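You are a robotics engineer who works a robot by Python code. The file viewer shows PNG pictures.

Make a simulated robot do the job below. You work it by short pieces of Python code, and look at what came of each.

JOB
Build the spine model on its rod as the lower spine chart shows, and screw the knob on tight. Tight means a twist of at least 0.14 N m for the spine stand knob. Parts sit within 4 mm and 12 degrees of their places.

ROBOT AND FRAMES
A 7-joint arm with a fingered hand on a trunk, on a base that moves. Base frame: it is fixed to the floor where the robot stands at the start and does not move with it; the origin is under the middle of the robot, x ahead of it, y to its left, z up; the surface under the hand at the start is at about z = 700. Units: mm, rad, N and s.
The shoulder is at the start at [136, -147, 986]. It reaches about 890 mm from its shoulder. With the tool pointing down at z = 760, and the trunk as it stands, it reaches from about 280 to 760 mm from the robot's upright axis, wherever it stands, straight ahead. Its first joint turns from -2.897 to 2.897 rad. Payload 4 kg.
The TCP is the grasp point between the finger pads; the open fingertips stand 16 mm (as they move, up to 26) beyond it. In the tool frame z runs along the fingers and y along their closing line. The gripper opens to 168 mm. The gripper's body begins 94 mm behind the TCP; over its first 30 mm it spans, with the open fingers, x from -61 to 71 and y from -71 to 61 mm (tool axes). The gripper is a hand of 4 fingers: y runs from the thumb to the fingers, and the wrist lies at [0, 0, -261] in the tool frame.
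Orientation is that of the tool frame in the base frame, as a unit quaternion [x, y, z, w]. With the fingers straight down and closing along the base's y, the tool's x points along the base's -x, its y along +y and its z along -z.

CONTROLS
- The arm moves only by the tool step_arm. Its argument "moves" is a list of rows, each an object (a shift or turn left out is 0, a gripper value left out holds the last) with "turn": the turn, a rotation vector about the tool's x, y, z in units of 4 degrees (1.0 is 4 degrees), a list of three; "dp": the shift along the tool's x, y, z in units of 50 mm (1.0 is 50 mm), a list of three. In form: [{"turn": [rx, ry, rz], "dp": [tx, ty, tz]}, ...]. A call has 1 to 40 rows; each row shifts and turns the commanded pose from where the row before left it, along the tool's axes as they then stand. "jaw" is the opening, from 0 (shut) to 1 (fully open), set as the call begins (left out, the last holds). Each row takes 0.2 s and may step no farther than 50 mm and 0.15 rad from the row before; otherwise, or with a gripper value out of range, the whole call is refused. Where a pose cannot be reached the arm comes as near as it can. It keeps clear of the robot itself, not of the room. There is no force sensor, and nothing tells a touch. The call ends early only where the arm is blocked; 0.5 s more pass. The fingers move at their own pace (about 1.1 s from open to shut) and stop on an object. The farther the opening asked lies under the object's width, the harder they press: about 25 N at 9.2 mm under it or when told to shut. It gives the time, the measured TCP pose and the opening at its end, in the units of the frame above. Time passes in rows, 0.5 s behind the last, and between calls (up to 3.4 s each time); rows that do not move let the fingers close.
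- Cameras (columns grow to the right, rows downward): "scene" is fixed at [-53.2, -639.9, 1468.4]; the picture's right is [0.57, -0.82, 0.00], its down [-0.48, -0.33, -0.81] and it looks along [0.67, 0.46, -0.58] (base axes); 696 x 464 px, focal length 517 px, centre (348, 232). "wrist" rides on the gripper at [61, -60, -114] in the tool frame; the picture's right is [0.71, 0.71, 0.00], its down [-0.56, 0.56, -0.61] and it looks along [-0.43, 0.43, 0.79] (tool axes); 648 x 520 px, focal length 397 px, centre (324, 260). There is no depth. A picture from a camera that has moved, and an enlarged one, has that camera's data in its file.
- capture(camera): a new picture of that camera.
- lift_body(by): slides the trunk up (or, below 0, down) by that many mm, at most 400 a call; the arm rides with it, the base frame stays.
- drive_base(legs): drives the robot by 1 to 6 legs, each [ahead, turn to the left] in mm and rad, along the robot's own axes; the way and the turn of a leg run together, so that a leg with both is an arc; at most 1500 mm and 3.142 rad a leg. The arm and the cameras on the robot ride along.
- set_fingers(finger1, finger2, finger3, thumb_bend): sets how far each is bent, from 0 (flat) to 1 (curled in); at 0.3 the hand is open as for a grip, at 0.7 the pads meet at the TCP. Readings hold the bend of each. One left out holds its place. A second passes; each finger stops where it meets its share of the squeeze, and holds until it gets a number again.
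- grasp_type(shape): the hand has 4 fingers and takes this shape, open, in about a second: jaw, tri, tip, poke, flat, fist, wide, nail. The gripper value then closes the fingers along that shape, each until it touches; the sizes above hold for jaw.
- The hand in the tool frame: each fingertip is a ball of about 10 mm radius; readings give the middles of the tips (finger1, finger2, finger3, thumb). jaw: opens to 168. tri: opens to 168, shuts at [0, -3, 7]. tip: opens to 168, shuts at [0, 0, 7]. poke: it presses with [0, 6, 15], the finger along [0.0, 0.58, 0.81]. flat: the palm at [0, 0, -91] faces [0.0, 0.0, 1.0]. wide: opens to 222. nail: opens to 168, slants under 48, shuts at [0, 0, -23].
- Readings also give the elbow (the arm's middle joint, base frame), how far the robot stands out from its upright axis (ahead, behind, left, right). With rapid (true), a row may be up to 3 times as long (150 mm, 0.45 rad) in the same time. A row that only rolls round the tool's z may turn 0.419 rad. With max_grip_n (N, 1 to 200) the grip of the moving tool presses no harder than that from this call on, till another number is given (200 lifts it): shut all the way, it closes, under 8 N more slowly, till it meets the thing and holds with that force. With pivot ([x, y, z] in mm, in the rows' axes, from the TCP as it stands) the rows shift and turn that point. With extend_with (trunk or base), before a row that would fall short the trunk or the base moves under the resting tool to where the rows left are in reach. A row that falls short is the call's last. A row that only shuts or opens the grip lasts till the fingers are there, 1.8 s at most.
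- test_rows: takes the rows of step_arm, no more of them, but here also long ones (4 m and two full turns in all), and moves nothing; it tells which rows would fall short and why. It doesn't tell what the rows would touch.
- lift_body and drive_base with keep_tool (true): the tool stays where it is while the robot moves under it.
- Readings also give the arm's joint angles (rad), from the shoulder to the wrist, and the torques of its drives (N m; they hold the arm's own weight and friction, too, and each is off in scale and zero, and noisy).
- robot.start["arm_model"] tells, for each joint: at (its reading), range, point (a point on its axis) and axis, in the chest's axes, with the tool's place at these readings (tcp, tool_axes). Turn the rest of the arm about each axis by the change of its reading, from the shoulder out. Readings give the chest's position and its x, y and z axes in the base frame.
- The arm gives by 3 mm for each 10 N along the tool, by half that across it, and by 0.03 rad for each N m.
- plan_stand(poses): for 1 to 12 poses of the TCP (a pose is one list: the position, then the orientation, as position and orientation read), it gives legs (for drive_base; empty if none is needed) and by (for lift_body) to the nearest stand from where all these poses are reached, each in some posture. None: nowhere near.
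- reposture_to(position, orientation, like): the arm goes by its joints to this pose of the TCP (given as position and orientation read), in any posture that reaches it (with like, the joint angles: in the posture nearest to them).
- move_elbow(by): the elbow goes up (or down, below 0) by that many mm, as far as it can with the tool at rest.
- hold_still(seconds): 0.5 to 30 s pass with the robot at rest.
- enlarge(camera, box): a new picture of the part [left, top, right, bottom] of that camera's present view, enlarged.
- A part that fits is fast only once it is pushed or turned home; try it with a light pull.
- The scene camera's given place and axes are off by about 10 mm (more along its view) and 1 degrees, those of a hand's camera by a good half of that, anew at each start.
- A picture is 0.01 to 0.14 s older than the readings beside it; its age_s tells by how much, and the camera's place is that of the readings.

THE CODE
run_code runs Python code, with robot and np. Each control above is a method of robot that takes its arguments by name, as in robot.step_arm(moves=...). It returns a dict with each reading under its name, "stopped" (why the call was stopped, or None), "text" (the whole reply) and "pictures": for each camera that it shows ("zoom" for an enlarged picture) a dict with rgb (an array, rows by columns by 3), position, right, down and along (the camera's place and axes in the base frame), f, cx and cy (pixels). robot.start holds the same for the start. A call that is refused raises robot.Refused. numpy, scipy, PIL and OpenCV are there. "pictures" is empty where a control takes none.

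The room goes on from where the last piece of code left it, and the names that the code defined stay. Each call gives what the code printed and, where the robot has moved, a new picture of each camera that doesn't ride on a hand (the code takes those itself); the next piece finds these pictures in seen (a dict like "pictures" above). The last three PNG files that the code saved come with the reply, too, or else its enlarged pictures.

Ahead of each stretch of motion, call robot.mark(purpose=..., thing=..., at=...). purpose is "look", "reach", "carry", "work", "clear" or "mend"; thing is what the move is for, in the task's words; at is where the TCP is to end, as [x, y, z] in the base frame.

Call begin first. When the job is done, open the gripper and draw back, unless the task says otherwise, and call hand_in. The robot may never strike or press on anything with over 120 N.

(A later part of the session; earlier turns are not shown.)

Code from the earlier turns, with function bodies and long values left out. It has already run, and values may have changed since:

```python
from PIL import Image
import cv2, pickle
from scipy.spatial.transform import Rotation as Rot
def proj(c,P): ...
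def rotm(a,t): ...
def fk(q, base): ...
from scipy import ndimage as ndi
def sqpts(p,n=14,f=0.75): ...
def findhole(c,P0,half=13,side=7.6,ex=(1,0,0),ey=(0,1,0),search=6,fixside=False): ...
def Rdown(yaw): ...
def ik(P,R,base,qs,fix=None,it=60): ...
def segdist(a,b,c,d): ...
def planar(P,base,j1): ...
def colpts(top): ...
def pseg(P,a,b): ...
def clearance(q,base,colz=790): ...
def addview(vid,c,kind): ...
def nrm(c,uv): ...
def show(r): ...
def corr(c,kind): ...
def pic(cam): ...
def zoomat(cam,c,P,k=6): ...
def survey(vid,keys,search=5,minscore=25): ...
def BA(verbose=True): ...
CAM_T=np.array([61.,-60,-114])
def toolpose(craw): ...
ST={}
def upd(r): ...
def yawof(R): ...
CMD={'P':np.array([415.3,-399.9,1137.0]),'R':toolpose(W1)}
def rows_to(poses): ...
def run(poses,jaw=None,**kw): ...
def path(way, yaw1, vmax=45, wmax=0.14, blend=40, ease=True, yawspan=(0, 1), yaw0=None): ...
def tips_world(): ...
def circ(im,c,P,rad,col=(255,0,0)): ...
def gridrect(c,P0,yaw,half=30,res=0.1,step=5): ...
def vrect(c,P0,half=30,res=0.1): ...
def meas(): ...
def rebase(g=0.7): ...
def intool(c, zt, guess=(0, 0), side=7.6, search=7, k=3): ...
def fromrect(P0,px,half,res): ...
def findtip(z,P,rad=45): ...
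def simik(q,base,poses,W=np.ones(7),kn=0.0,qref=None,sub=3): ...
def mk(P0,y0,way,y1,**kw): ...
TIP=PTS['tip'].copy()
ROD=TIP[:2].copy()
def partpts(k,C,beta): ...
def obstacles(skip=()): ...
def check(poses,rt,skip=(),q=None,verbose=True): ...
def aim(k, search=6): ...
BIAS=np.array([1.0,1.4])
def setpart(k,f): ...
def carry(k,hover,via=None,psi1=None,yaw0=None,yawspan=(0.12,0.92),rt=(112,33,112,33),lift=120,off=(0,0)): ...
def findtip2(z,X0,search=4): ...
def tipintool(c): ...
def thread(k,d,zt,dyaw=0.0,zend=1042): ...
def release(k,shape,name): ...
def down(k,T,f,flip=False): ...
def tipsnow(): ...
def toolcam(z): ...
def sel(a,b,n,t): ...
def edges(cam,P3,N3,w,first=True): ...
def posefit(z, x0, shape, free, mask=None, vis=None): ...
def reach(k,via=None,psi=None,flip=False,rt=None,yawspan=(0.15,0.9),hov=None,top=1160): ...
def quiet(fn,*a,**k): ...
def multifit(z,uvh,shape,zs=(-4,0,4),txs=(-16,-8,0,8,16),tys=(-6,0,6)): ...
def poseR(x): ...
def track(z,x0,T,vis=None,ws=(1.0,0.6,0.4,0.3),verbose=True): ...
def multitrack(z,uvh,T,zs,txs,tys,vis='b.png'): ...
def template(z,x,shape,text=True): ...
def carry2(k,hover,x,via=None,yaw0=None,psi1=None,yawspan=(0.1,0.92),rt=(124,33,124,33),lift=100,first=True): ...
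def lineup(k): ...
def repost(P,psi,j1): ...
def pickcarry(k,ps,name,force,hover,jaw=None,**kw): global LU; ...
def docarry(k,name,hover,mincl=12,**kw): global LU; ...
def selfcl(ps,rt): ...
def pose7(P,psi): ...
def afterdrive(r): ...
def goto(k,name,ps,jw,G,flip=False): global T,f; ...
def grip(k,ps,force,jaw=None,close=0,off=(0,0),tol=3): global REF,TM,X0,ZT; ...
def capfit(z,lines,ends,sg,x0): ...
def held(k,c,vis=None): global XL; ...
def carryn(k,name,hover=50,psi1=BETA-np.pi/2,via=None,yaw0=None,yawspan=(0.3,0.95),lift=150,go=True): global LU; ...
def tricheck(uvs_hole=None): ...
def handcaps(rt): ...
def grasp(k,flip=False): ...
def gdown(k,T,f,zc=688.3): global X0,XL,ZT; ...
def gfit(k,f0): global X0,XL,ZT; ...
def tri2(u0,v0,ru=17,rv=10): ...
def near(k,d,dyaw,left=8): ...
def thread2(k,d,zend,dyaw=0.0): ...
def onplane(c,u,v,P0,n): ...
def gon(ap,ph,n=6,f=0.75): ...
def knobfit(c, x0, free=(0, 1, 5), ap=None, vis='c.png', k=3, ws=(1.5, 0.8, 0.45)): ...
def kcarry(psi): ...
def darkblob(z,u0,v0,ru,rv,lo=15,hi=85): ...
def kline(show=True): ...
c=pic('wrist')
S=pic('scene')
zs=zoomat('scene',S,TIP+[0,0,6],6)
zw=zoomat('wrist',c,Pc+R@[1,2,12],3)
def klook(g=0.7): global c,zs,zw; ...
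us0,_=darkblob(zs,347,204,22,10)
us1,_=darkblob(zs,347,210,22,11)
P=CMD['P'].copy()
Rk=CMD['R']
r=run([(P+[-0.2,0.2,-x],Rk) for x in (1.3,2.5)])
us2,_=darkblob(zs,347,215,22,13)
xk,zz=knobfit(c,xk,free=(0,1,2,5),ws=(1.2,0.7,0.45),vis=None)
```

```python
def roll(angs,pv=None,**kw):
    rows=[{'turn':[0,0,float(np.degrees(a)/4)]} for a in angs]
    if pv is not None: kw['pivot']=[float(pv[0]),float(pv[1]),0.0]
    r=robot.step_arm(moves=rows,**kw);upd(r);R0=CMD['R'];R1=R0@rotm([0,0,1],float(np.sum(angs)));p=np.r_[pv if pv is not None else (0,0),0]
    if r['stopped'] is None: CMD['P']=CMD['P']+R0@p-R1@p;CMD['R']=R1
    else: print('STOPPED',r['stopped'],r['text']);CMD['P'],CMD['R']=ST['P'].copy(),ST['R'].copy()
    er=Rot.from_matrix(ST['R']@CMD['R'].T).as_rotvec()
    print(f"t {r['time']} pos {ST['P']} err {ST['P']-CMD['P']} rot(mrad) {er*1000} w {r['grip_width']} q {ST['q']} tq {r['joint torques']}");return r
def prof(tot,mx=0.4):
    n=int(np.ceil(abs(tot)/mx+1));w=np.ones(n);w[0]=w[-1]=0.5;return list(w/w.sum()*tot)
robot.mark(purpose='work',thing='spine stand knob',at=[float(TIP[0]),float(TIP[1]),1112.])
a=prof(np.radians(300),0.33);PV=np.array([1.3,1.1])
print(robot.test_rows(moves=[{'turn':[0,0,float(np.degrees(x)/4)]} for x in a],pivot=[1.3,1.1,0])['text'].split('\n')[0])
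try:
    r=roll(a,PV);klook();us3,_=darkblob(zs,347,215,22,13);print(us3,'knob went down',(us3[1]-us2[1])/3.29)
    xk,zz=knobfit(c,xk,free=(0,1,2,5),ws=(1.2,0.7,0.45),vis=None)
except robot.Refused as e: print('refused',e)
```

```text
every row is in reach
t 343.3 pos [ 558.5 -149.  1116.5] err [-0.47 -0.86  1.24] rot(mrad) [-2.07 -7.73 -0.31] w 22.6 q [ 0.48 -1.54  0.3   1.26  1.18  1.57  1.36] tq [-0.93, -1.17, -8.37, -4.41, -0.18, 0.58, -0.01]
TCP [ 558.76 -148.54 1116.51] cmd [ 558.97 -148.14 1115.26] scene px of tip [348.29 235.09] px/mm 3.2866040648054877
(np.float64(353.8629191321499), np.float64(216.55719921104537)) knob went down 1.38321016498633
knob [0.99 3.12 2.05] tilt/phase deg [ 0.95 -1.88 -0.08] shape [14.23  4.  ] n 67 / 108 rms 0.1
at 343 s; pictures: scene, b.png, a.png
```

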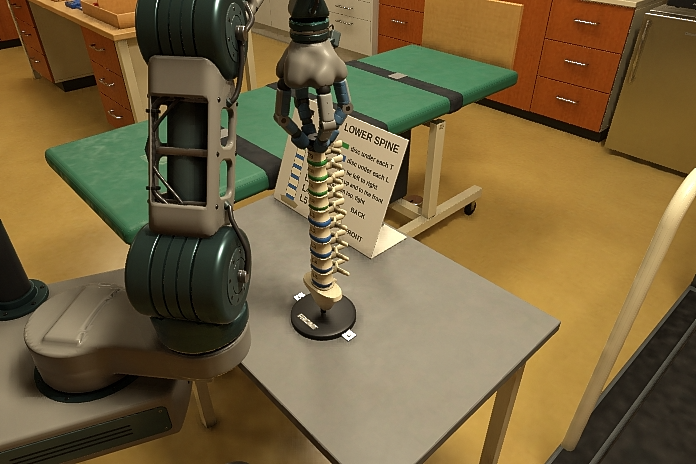

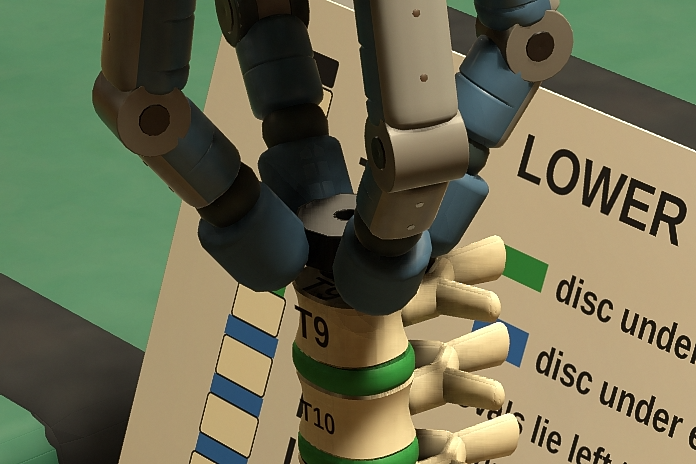

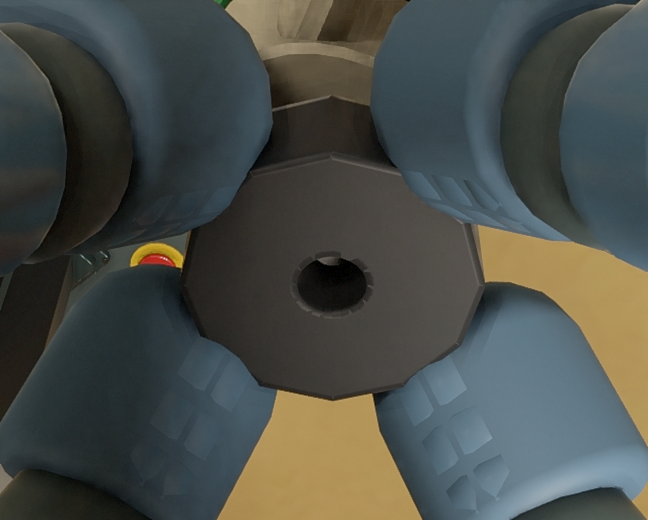

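```python
r=roll(prof(np.radians(60),0.36),PV)
AX=np.array([559.2,-150.4])
def back(deg,z,xy=None):
    xy=AX if xy is None else xy
    R0=CMD['R'];d=R0.T@(np.r_[xy,z]-CMD['P']);tot=np.radians(deg);first=0.13
    n=int(np.ceil((tot-first)/0.41+0.5));w=np.ones(n);w[-1]=0.5;a=w/w.sum()*(tot-first)
    rows=[{'dp':[0,0,0]},{'dp':[float(v) for v in d/50],'turn':[0,0,float(-np.degrees(first)/4)]}]+[{'turn':[0,0,float(-np.degrees(x)/4)]} for x in a]
    t=robot.test_rows(moves=rows)['text'].split('\n')[0]
    if not t.startswith('every'): print(t);return None
    r=robot.step_arm(moves=rows,jaw=41/168);upd(r)
    if r['stopped'] is None: CMD['P']=np.r_[xy,z];CMD['R']=R0@rotm([0,0,1],-tot)
    else: print('STOPPED',r['stopped'],r['text']);CMD['P'],CMD['R']=ST['P'].copy(),ST['R'].copy()
    er=Rot.from_matrix(ST['R']@CMD['R'].T).as_rotvec()
    print(f"back t {r['time']} pos {ST['P']} err {ST['P']-CMD['P']} rot(mrad) {er*1000} w {r['grip_width']} q {ST['q']} tq {r['joint torques']} yaw {np.degrees(yawof(CMD['R'])):.1f}");return r
r=back(360,1117.5);klook();us4,_=darkblob(zs,347,215,22,11);print(us4,'knob top above tip',(235.09-us4[1])/3.29)
xk,zz=knobfit(c,[*BIAS,meas()[0][2]-(1110.3+(235.09-us4[1])/3.29)+1.5,0,0,0],free=(0,1,2,5),ws=(2,1.2,0.7,0.45),vis='c.png')
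```

```text
t 344.7 pos [ 561.4 -149.3 1117.1] err [ 0.75 -0.86  1.84] rot(mrad) [-2.83 -5.65  4.24] w 22.5 q [ 0.45 -1.5   0.3   1.26  1.23  1.57  2.35] tq [-1.32, -0.78, -8.83, -4.33, -0.12, 0.56, -0.01]
back t 349.4 pos [ 557.3 -150.3 1117.7] err [-1.9  0.1  0.2] rot(mrad) [2.83 2.83 4.24] w 40.5 q [ 0.43 -1.07  0.29  1.28 -1.24  1.57 -1.86] tq [0.22, 0.06, -11.27, -5.53, 0.11, -0.08, 0.03] yaw 90.0
TCP [ 557.66 -150.22 1117.42] cmd [ 559.2 -150.4 1117.5] scene px of tip [348.29 235.09] px/mm 3.2866040648054877
(np.float64(347.3831168831169), np.float64(215.32683982683983)) knob top above tip 6.007039566310083
knob [ 1.53 -0.01 -0.3 ] tilt/phase deg [ 0.   0.  -0.7] shape [14.23  4.  ] n 44 / 108 rms 0.104
at 349 s; pictures: scene, b.png, a.png, c.png
```

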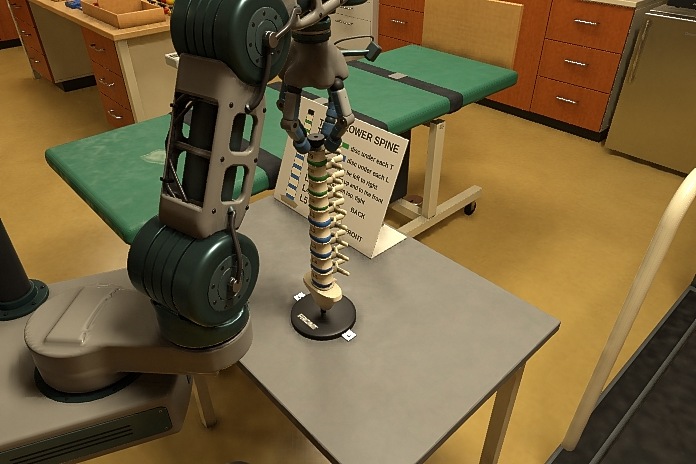

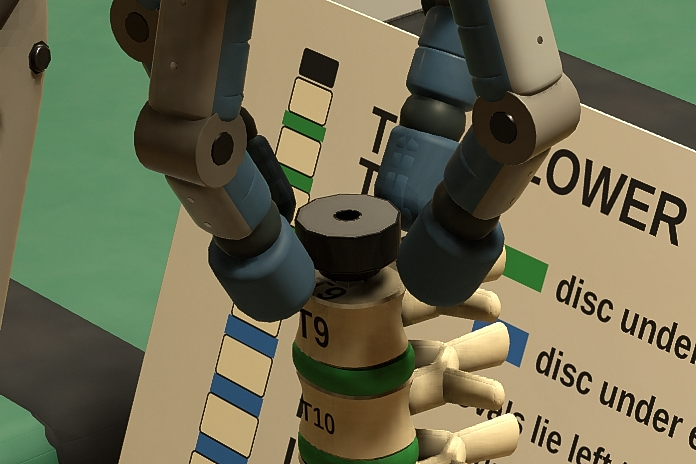

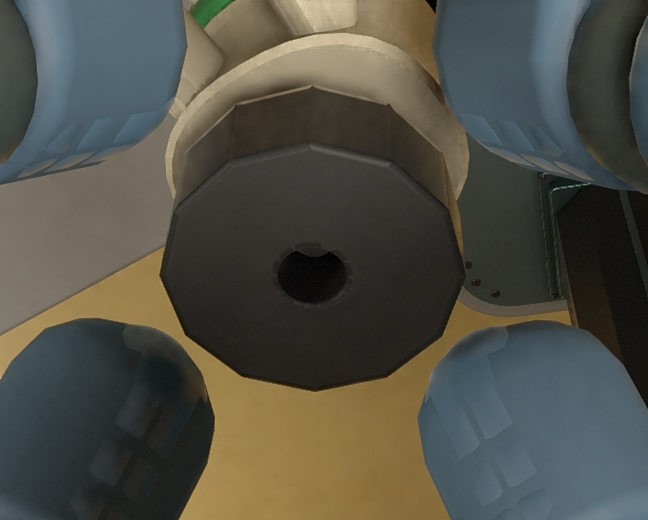

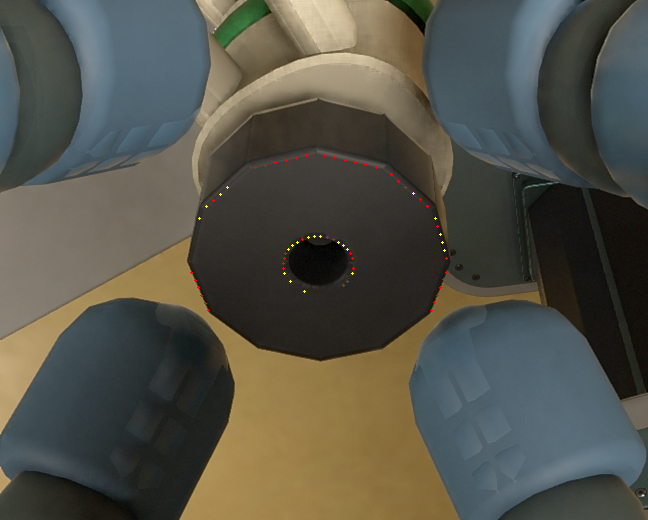

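```python
KT=[1110.3+(235.09-us4[1])/3.29];TURNS=[360]
def fwd(deg,force=15,mx=0.41):
    a=prof(np.radians(deg),mx);rows=[{'dp':[0,0,0]}]+[{'turn':[0,0,float(np.degrees(x)/4)]} for x in a]
    t=robot.test_rows(moves=rows)['text'].split('\n')[0]
    if not t.startswith('every'): print(t);return None
    r=robot.step_arm(moves=rows,jaw=0,max_grip_n=force);upd(r)
    if r['stopped'] is None: CMD['R']=CMD['R']@rotm([0,0,1],np.radians(deg))
    else: print('STOPPED',r['stopped'],r['text']);CMD['P'],CMD['R']=ST['P'].copy(),ST['R'].copy()
    er=Rot.from_matrix(ST['R']@CMD['R'].T).as_rotvec();TURNS.append(TURNS[-1]+deg)
    print(f"fwd t {r['time']} pos {ST['P']} err {ST['P']-CMD['P']} rot(mrad) {er*1000} w {r['grip_width']} q {ST['q']} tq {r['joint torques']} tips {r['fingertips']}");return r
def kheight():
    klook();v=235.09-(KT[-1]-1.0-1110.3)*3.29
    L=cv2.GaussianBlur(zs['rgb'].astype(np.float32).mean(2),(0,0),0.8);col=L[int(v)-11:int(v)+12,342:350].mean(1);thr=(col.min()+np.percentile(col,85))/2
    lab,n=ndi.label(col<thr);m=lab==lab[11];idx=np.where(m)[0];vv_=int(v)-11+idx.mean()+0.5
    KT.append(1110.3+(235.09-vv_)/3.29);print('hole px',vv_,len(idx),'knob top',round(KT[-1],2),'advance',round(KT[-2]-KT[-1],2),'total deg',TURNS[-1])
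r=fwd(390)
if r is not None and abs(r['joint torques'][6])<0.1:
    r=back(420,KT[-1]-1.1+1.5);kheight()
```

```text
fwd t 354.1 pos [ 559.  -149.  1116.6] err [-0.2  1.4 -0.9] rot(mrad) [-0.73 -2.73  0.03] w 22.2 q [ 0.43 -1.49  0.31  1.25  1.33  1.57  2.79] tq [-0.41, -0.27, -12.27, -5.79, 0.07, 0.66, 0.05] tips [[22.2, -0.2, 6.7], [0.4, 21.8, 6.3], [-20.3, -0.1, 7.0], [0.5, -21.0, 7.2]]
back t 359.5 pos [ 558.2 -149.8 1116.9] err [-1.    0.6   0.19] rot(mrad) [-1.46  5.46 -0.03] w 40.8 q [ 0.46 -1.12  0.3   1.27 -1.2   1.57 -2.42] tq [0.3, -0.03, -11.56, -5.98, -0.05, -0.14, 0.03] yaw 120.0
TCP [ 558.17 -149.77 1116.24] cmd [ 559.2  -150.4  1116.71] scene px of tip [348.29 235.09] px/mm 3.2866040648054877
hole px 217.0 20 knob top 1115.8 advance 0.51 total deg 750
at 359 s; pictures: scene, b.png, a.png
```

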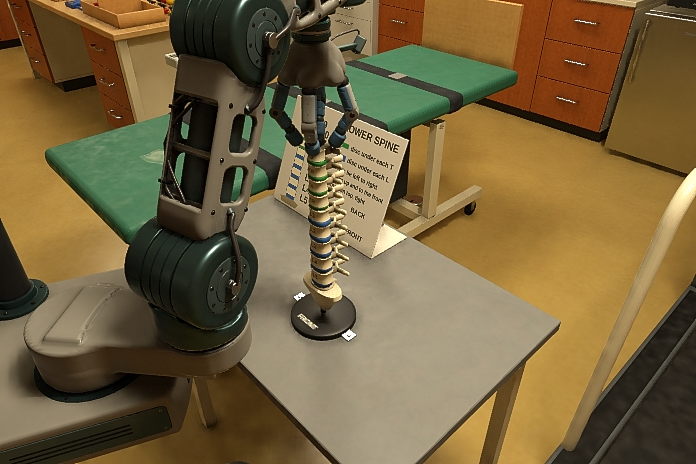

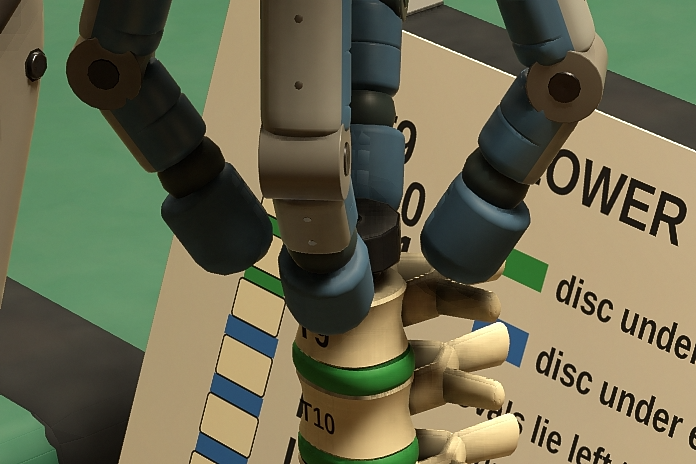

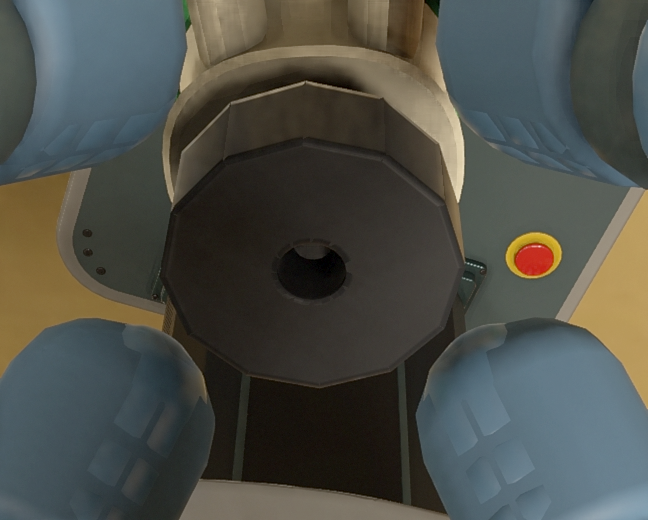

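```python
kt=lambda deg:1117.3-deg/360
for i in range(3):
    r=fwd(420)
    if r is None or r['stopped'] or abs(r['joint torques'][6])>0.11: break
    r=back(420,max(1113.5,kt(TURNS[-1]+210)+2.0))
    if r is None or r['stopped']: break
klook();print(TURNS,kt(TURNS[-1]))
```

```text
fwd t 364.3 pos [ 556.8 -148.9 1116.5] err [-2.4   1.5  -0.21] rot(mrad) [ 5.46 -1.46 16.15] w 24.9 q [ 0.41 -1.47  0.29  1.27  1.31  1.57  2.79] tq [1.37, 2.4, -11.39, -5.98, 0.66, -0.88, 0.52] tips [[21.3, -0.3, 7.5], [0.4, 18.2, 5.5], [-21.1, 0.2, 6.2], [-0.2, -23.4, 6.6]]
TCP [ 558.19 -149.05 1116.1 ] cmd [ 559.2  -150.4  1116.71] scene px of tip [348.29 235.09] px/mm 3.2866040648054877
[360, 750, 1170] 1114.05
at 364 s; pictures: scene, b.png, a.png
```

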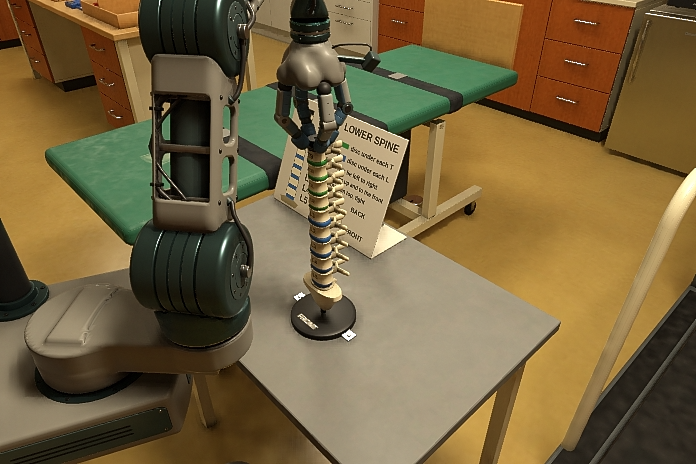

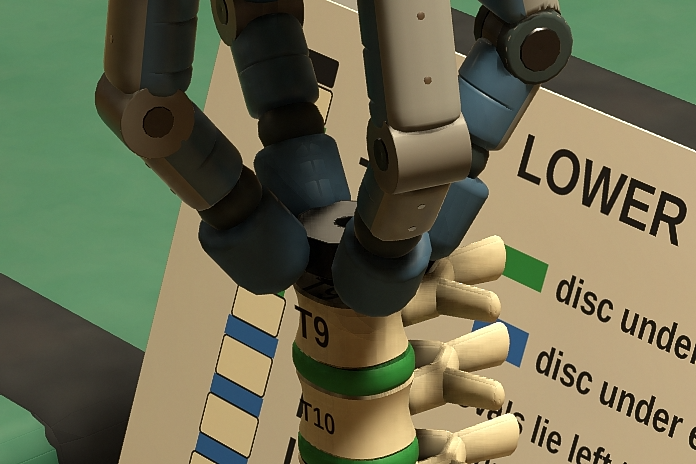

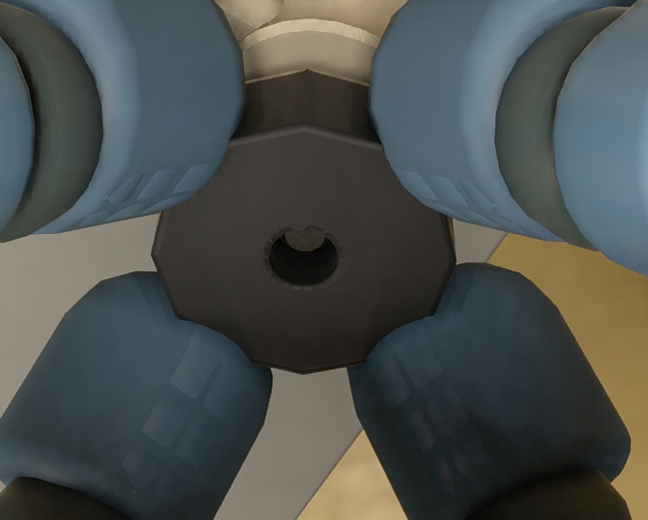

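```python
zs_grip=zs;zw_grip=zw
robot.mark(purpose='clear',thing='spine stand knob',at=[float(TIP[0]),float(TIP[1]),1200.])
r=run([(CMD['P'],CMD['R'])],jaw=0.62);print(r['joint torques'],r['fingertips']);klook()
im=zs['rgb'][150:400,230:480];Image.fromarray(cv2.resize((np.clip((im/255.)**0.65,0,1)*255).astype(np.uint8),None,fx=3,fy=3,interpolation=cv2.INTER_CUBIC)).save('c.png')
```

```text
t 365.7 pos [ 558.8 -149.3 1116.8] err [-0.4   1.1   0.09] rot(mrad) [ 1.   -1.73  2.76] w 103.9 q [ 0.41 -1.46  0.29  1.28  1.31  1.57  2.8 ] chest 1100.2
[-0.02, 0.35, -10.99, -5.54, 0.0, -0.08, -0.02] [[60.9, 0.4, 6.8], [-0.5, 60.7, 6.8], [-60.3, -0.4, 7.6], [-0.1, -61.5, 6.9]]
TCP [ 559.09 -149.94 1116.72] cmd [ 559.2  -150.4  1116.71] scene px of tip [348.29 235.09] px/mm 3.2866040648054877
at 366 s; pictures: scene, b.png, a.png, c.png
```

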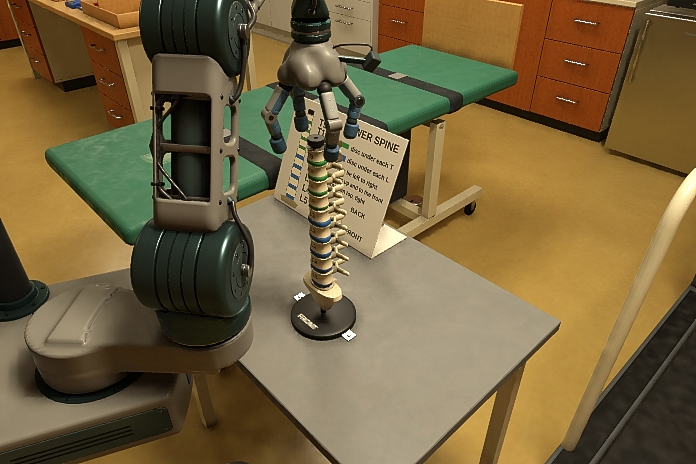

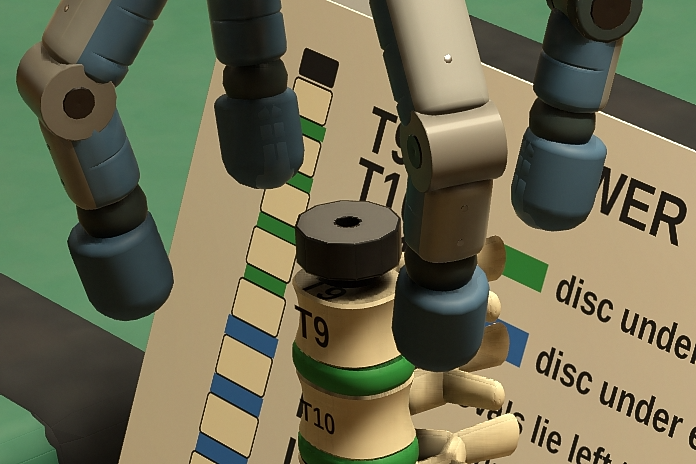

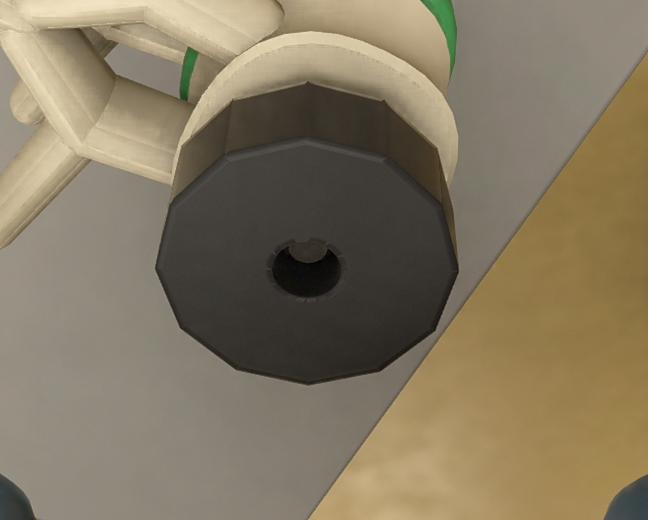

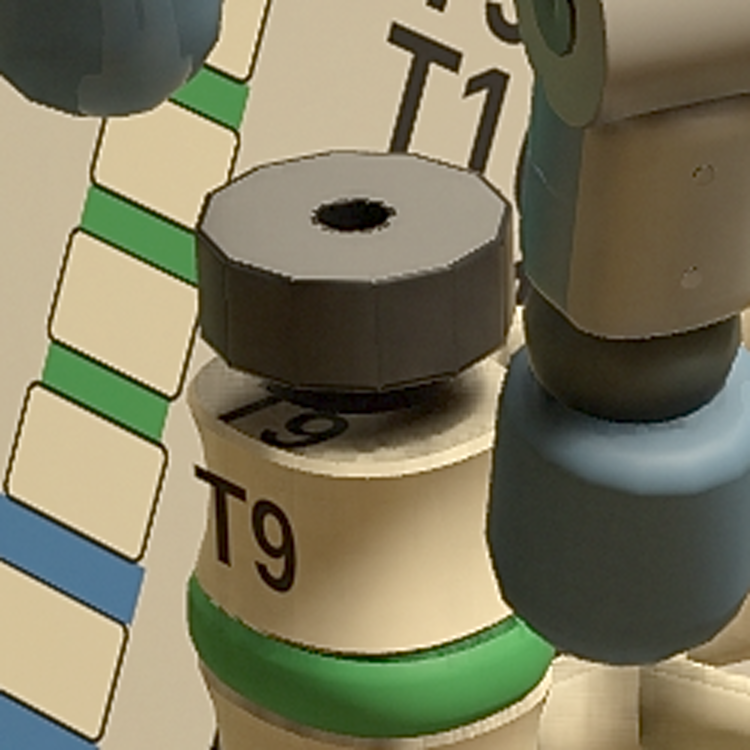

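```python
P=CMD['P'].copy();R=CMD['R'].copy();y0=yawof(R)
pre=[{'turn':[0,0,float(-np.degrees(a)/4)]} for a in (0.25,0.41,0.41,0.3)]
sv=dict(CMD);CMD['R']=R@rotm([0,0,1],-1.37)
ps=path([P+[0,0,70],P+[-75,-10,85]],y0+1.37+0.45,yaw0=y0+1.37,blend=30,vmax=35);rowsA=pre+rows_to(ps);CMD.update(sv)
print(len(rowsA),robot.test_rows(moves=rowsA)['text'])
u=np.array([np.cos(np.radians(195)),np.sin(np.radians(195)),0])
psB=path([P+u*20+[0,0,7],P+u*140+[0,0,9]],y0,blend=10,vmax=35);print(robot.test_rows(moves=rows_to(psB))['text'])
psC=path([P+[0,0,70],P+[-75,-10,85]],y0+1.2,yaw0=y0,blend=30,vmax=35);print(len(psC),robot.test_rows(moves=rows_to(psC))['text'])
```

```text
9 every row is in reach
fingertips at the last pose, as now bent (base frame): [[542.0, -176.0, 1194.0], [467.0, -218.0, 1194.0], [424.0, -143.0, 1194.0], [500.0, -100.0, 1194.0]]
every row is in reach
fingertips at the last pose, as now bent (base frame): [[392.0, -239.0, 1119.0], [370.0, -156.0, 1119.0], [453.0, -133.0, 1119.0], [477.0, -217.0, 1119.0]]
10 would fall short: row 3 (row 3: the arm can't take that pose from this posture; short by 14.0 mm and 0.122 rad; another posture of the arm reaches the last pose; with extend_with the robot looks for a place from which the rows are in reach)
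fingertips at the last pose, as now bent (base frame): [[521.0, -207.0, 1195.0], [436.0, -198.0, 1195.0], [445.0, -112.0, 1195.0], [531.0, -121.0, 1194.0]]
at 366 s; pictures: scene
```

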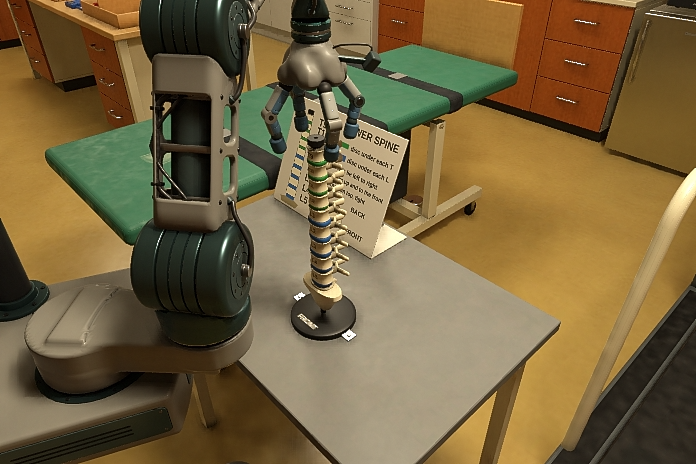

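```python
E=psB[-1][0];robot.mark(purpose='clear',thing='spine stand knob',at=[float(v) for v in E])
check(psB,[70]*4,skip=['knob'])
r=run(psB,jaw=0.8);print(r['fingertips'])
S=pic('scene')
z1_=zoomat('scene',S,np.r_[ROD,1040],5);z2_=zoomat('scene',S,np.r_[ROD,920],5);z3_=zoomat('scene',S,np.r_[ROD,810],5)
Image.fromarray(np.hstack([z['rgb'][:,150:560] for z in (z1_,z2_,z3_)])).save('a.png')
c=pic('wrist');Image.fromarray(c['rgb']).save('b.png')
```

```text
Traceback (most recent call last):
  File "code180", line 2, in <module>
    check(psB,[70]*4,skip=['knob'])
    ~~~~~^^^^^^^^^^^^^^^^^^^^^^^^^^
  File "code32", line 36, in check
    qs=simik(ST['q'] if q is None else q,ST['base'],poses);O=obstacles(skip);res={};H=handcaps(rt)
  File "code30", line 4, in simik
    _,_,P0,R0,_=fk(q,base)
                ~~^^^^^^^^
  File "code6", line 13, in fk
    pts.append(R@PT[i]+p);axs.append(R@AX[i])
                                     ~^~~~~~
ValueError: matmul: Input operand 1 does not have enough dimensions (has 0, gufunc core with signature (n?,k),(k,m?)->(n?,m?) requires 1)
at 366 s; pictures: none, as the robot has not moved
```

```python
am=robot.start['arm_model'];print(type(am), list(am.keys()) if isinstance(am,dict) else am[0])
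KAX=AX.copy()
try:
    J_=am['joints'] if 'joints' in am else None
    AX=np.array([j['axis'] for j in J_],float) if J_ else np.array(am['axis'],float)
    print(fk(ST['q'],ST['base'])[2],ST['P']);qs,res=check(psB,[70]*4,skip=['knob']);print(qs.round(2))
except Exception as e: print('ERR',e,am)
```

```text
<class 'dict'> ['at', 'range', 'point', 'axis', 'slides', 'tcp', 'tool_axes']
[ 558.57 -150.96 1116.87] [ 558.8 -149.3 1116.8]
5 rows; end q [ 1.06 -2.13  0.2   1.38  1.46  1.57  2.68] j4 1.34 1.38 j7 2.68 2.8 {'hand-rod': (33, 1), 'hand-column': (14, 1)}
[[ 0.42 -1.49  0.23  1.34  1.33  1.57  2.8 ]
 [ 0.57 -1.66  0.21  1.36  1.41  1.57  2.75]
 [ 0.74 -1.85  0.21  1.37  1.46  1.57  2.71]
 [ 0.94 -2.04  0.2   1.37  1.46  1.57  2.7 ]
 [ 1.06 -2.13  0.2   1.38  1.46  1.57  2.68]]
at 366 s; pictures: none, as the robot has not moved
```

```python
r=run(psB,jaw=0.8);print(r['fingertips'])
S=pic('scene')
z1_=zoomat('scene',S,np.r_[ROD,1050],5);z2_=zoomat('scene',S,np.r_[ROD,920],5);z3_=zoomat('scene',S,np.r_[ROD,800],5)
Image.fromarray(np.hstack([z['rgb'][:,150:560] for z in (z1_,z2_,z3_)])).save('a.png')
c=pic('wrist');Image.fromarray(c['rgb']).save('b.png')
```

```text
t 367.2 pos [ 423.7 -185.1 1125.7] err [-0.27  1.53 -0.01] rot(mrad) [ 1.   -1.73  2.76] w 134.3 q [ 1.14 -2.18  0.2   1.37  1.31  1.57  2.79] chest 1099.5
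[[75.9, -0.1, 7.0], [0.5, 76.4, 6.7], [-76.2, 0.0, 7.0], [1.0, -75.8, 7.2]]
at 367 s; pictures: scene, a.png, b.png
```

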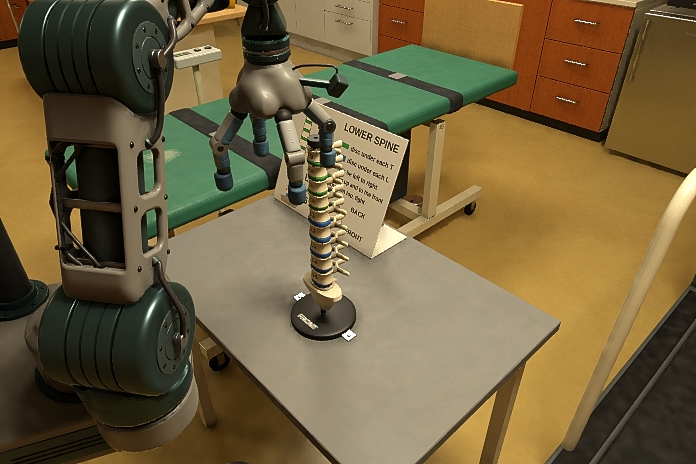

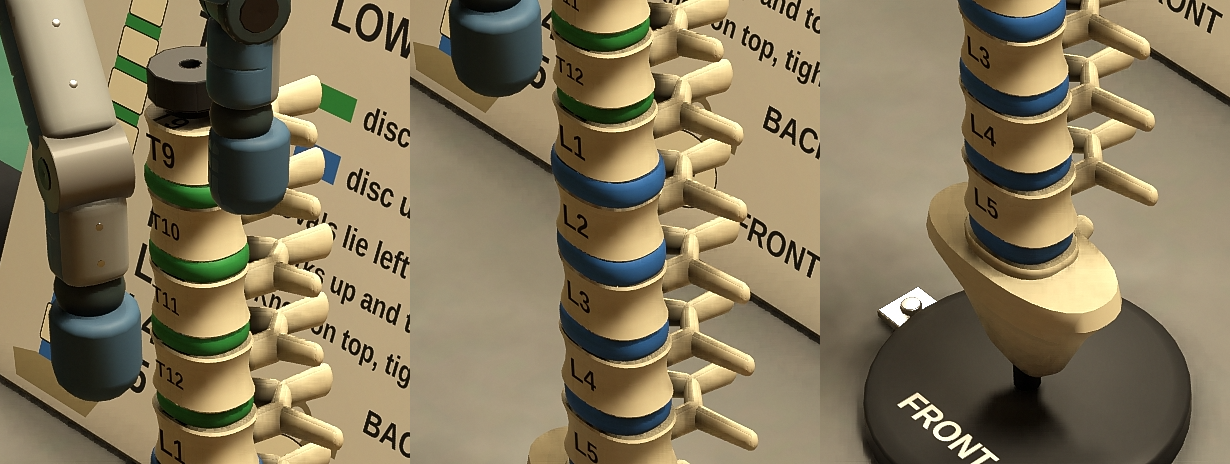

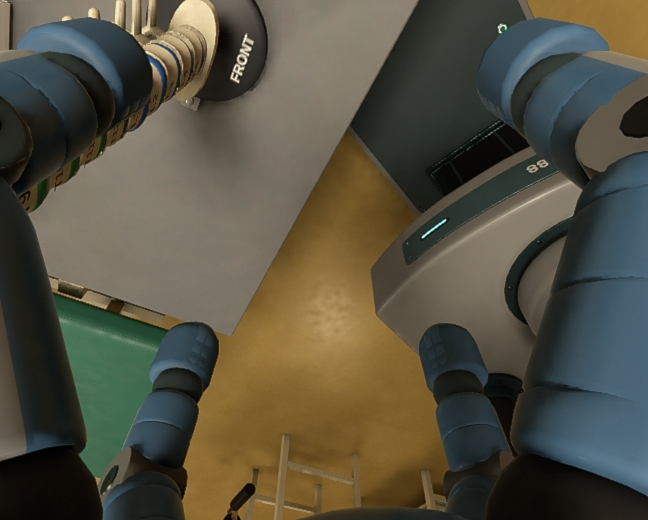

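Request:
hand_in()

```text
Handed in.
```

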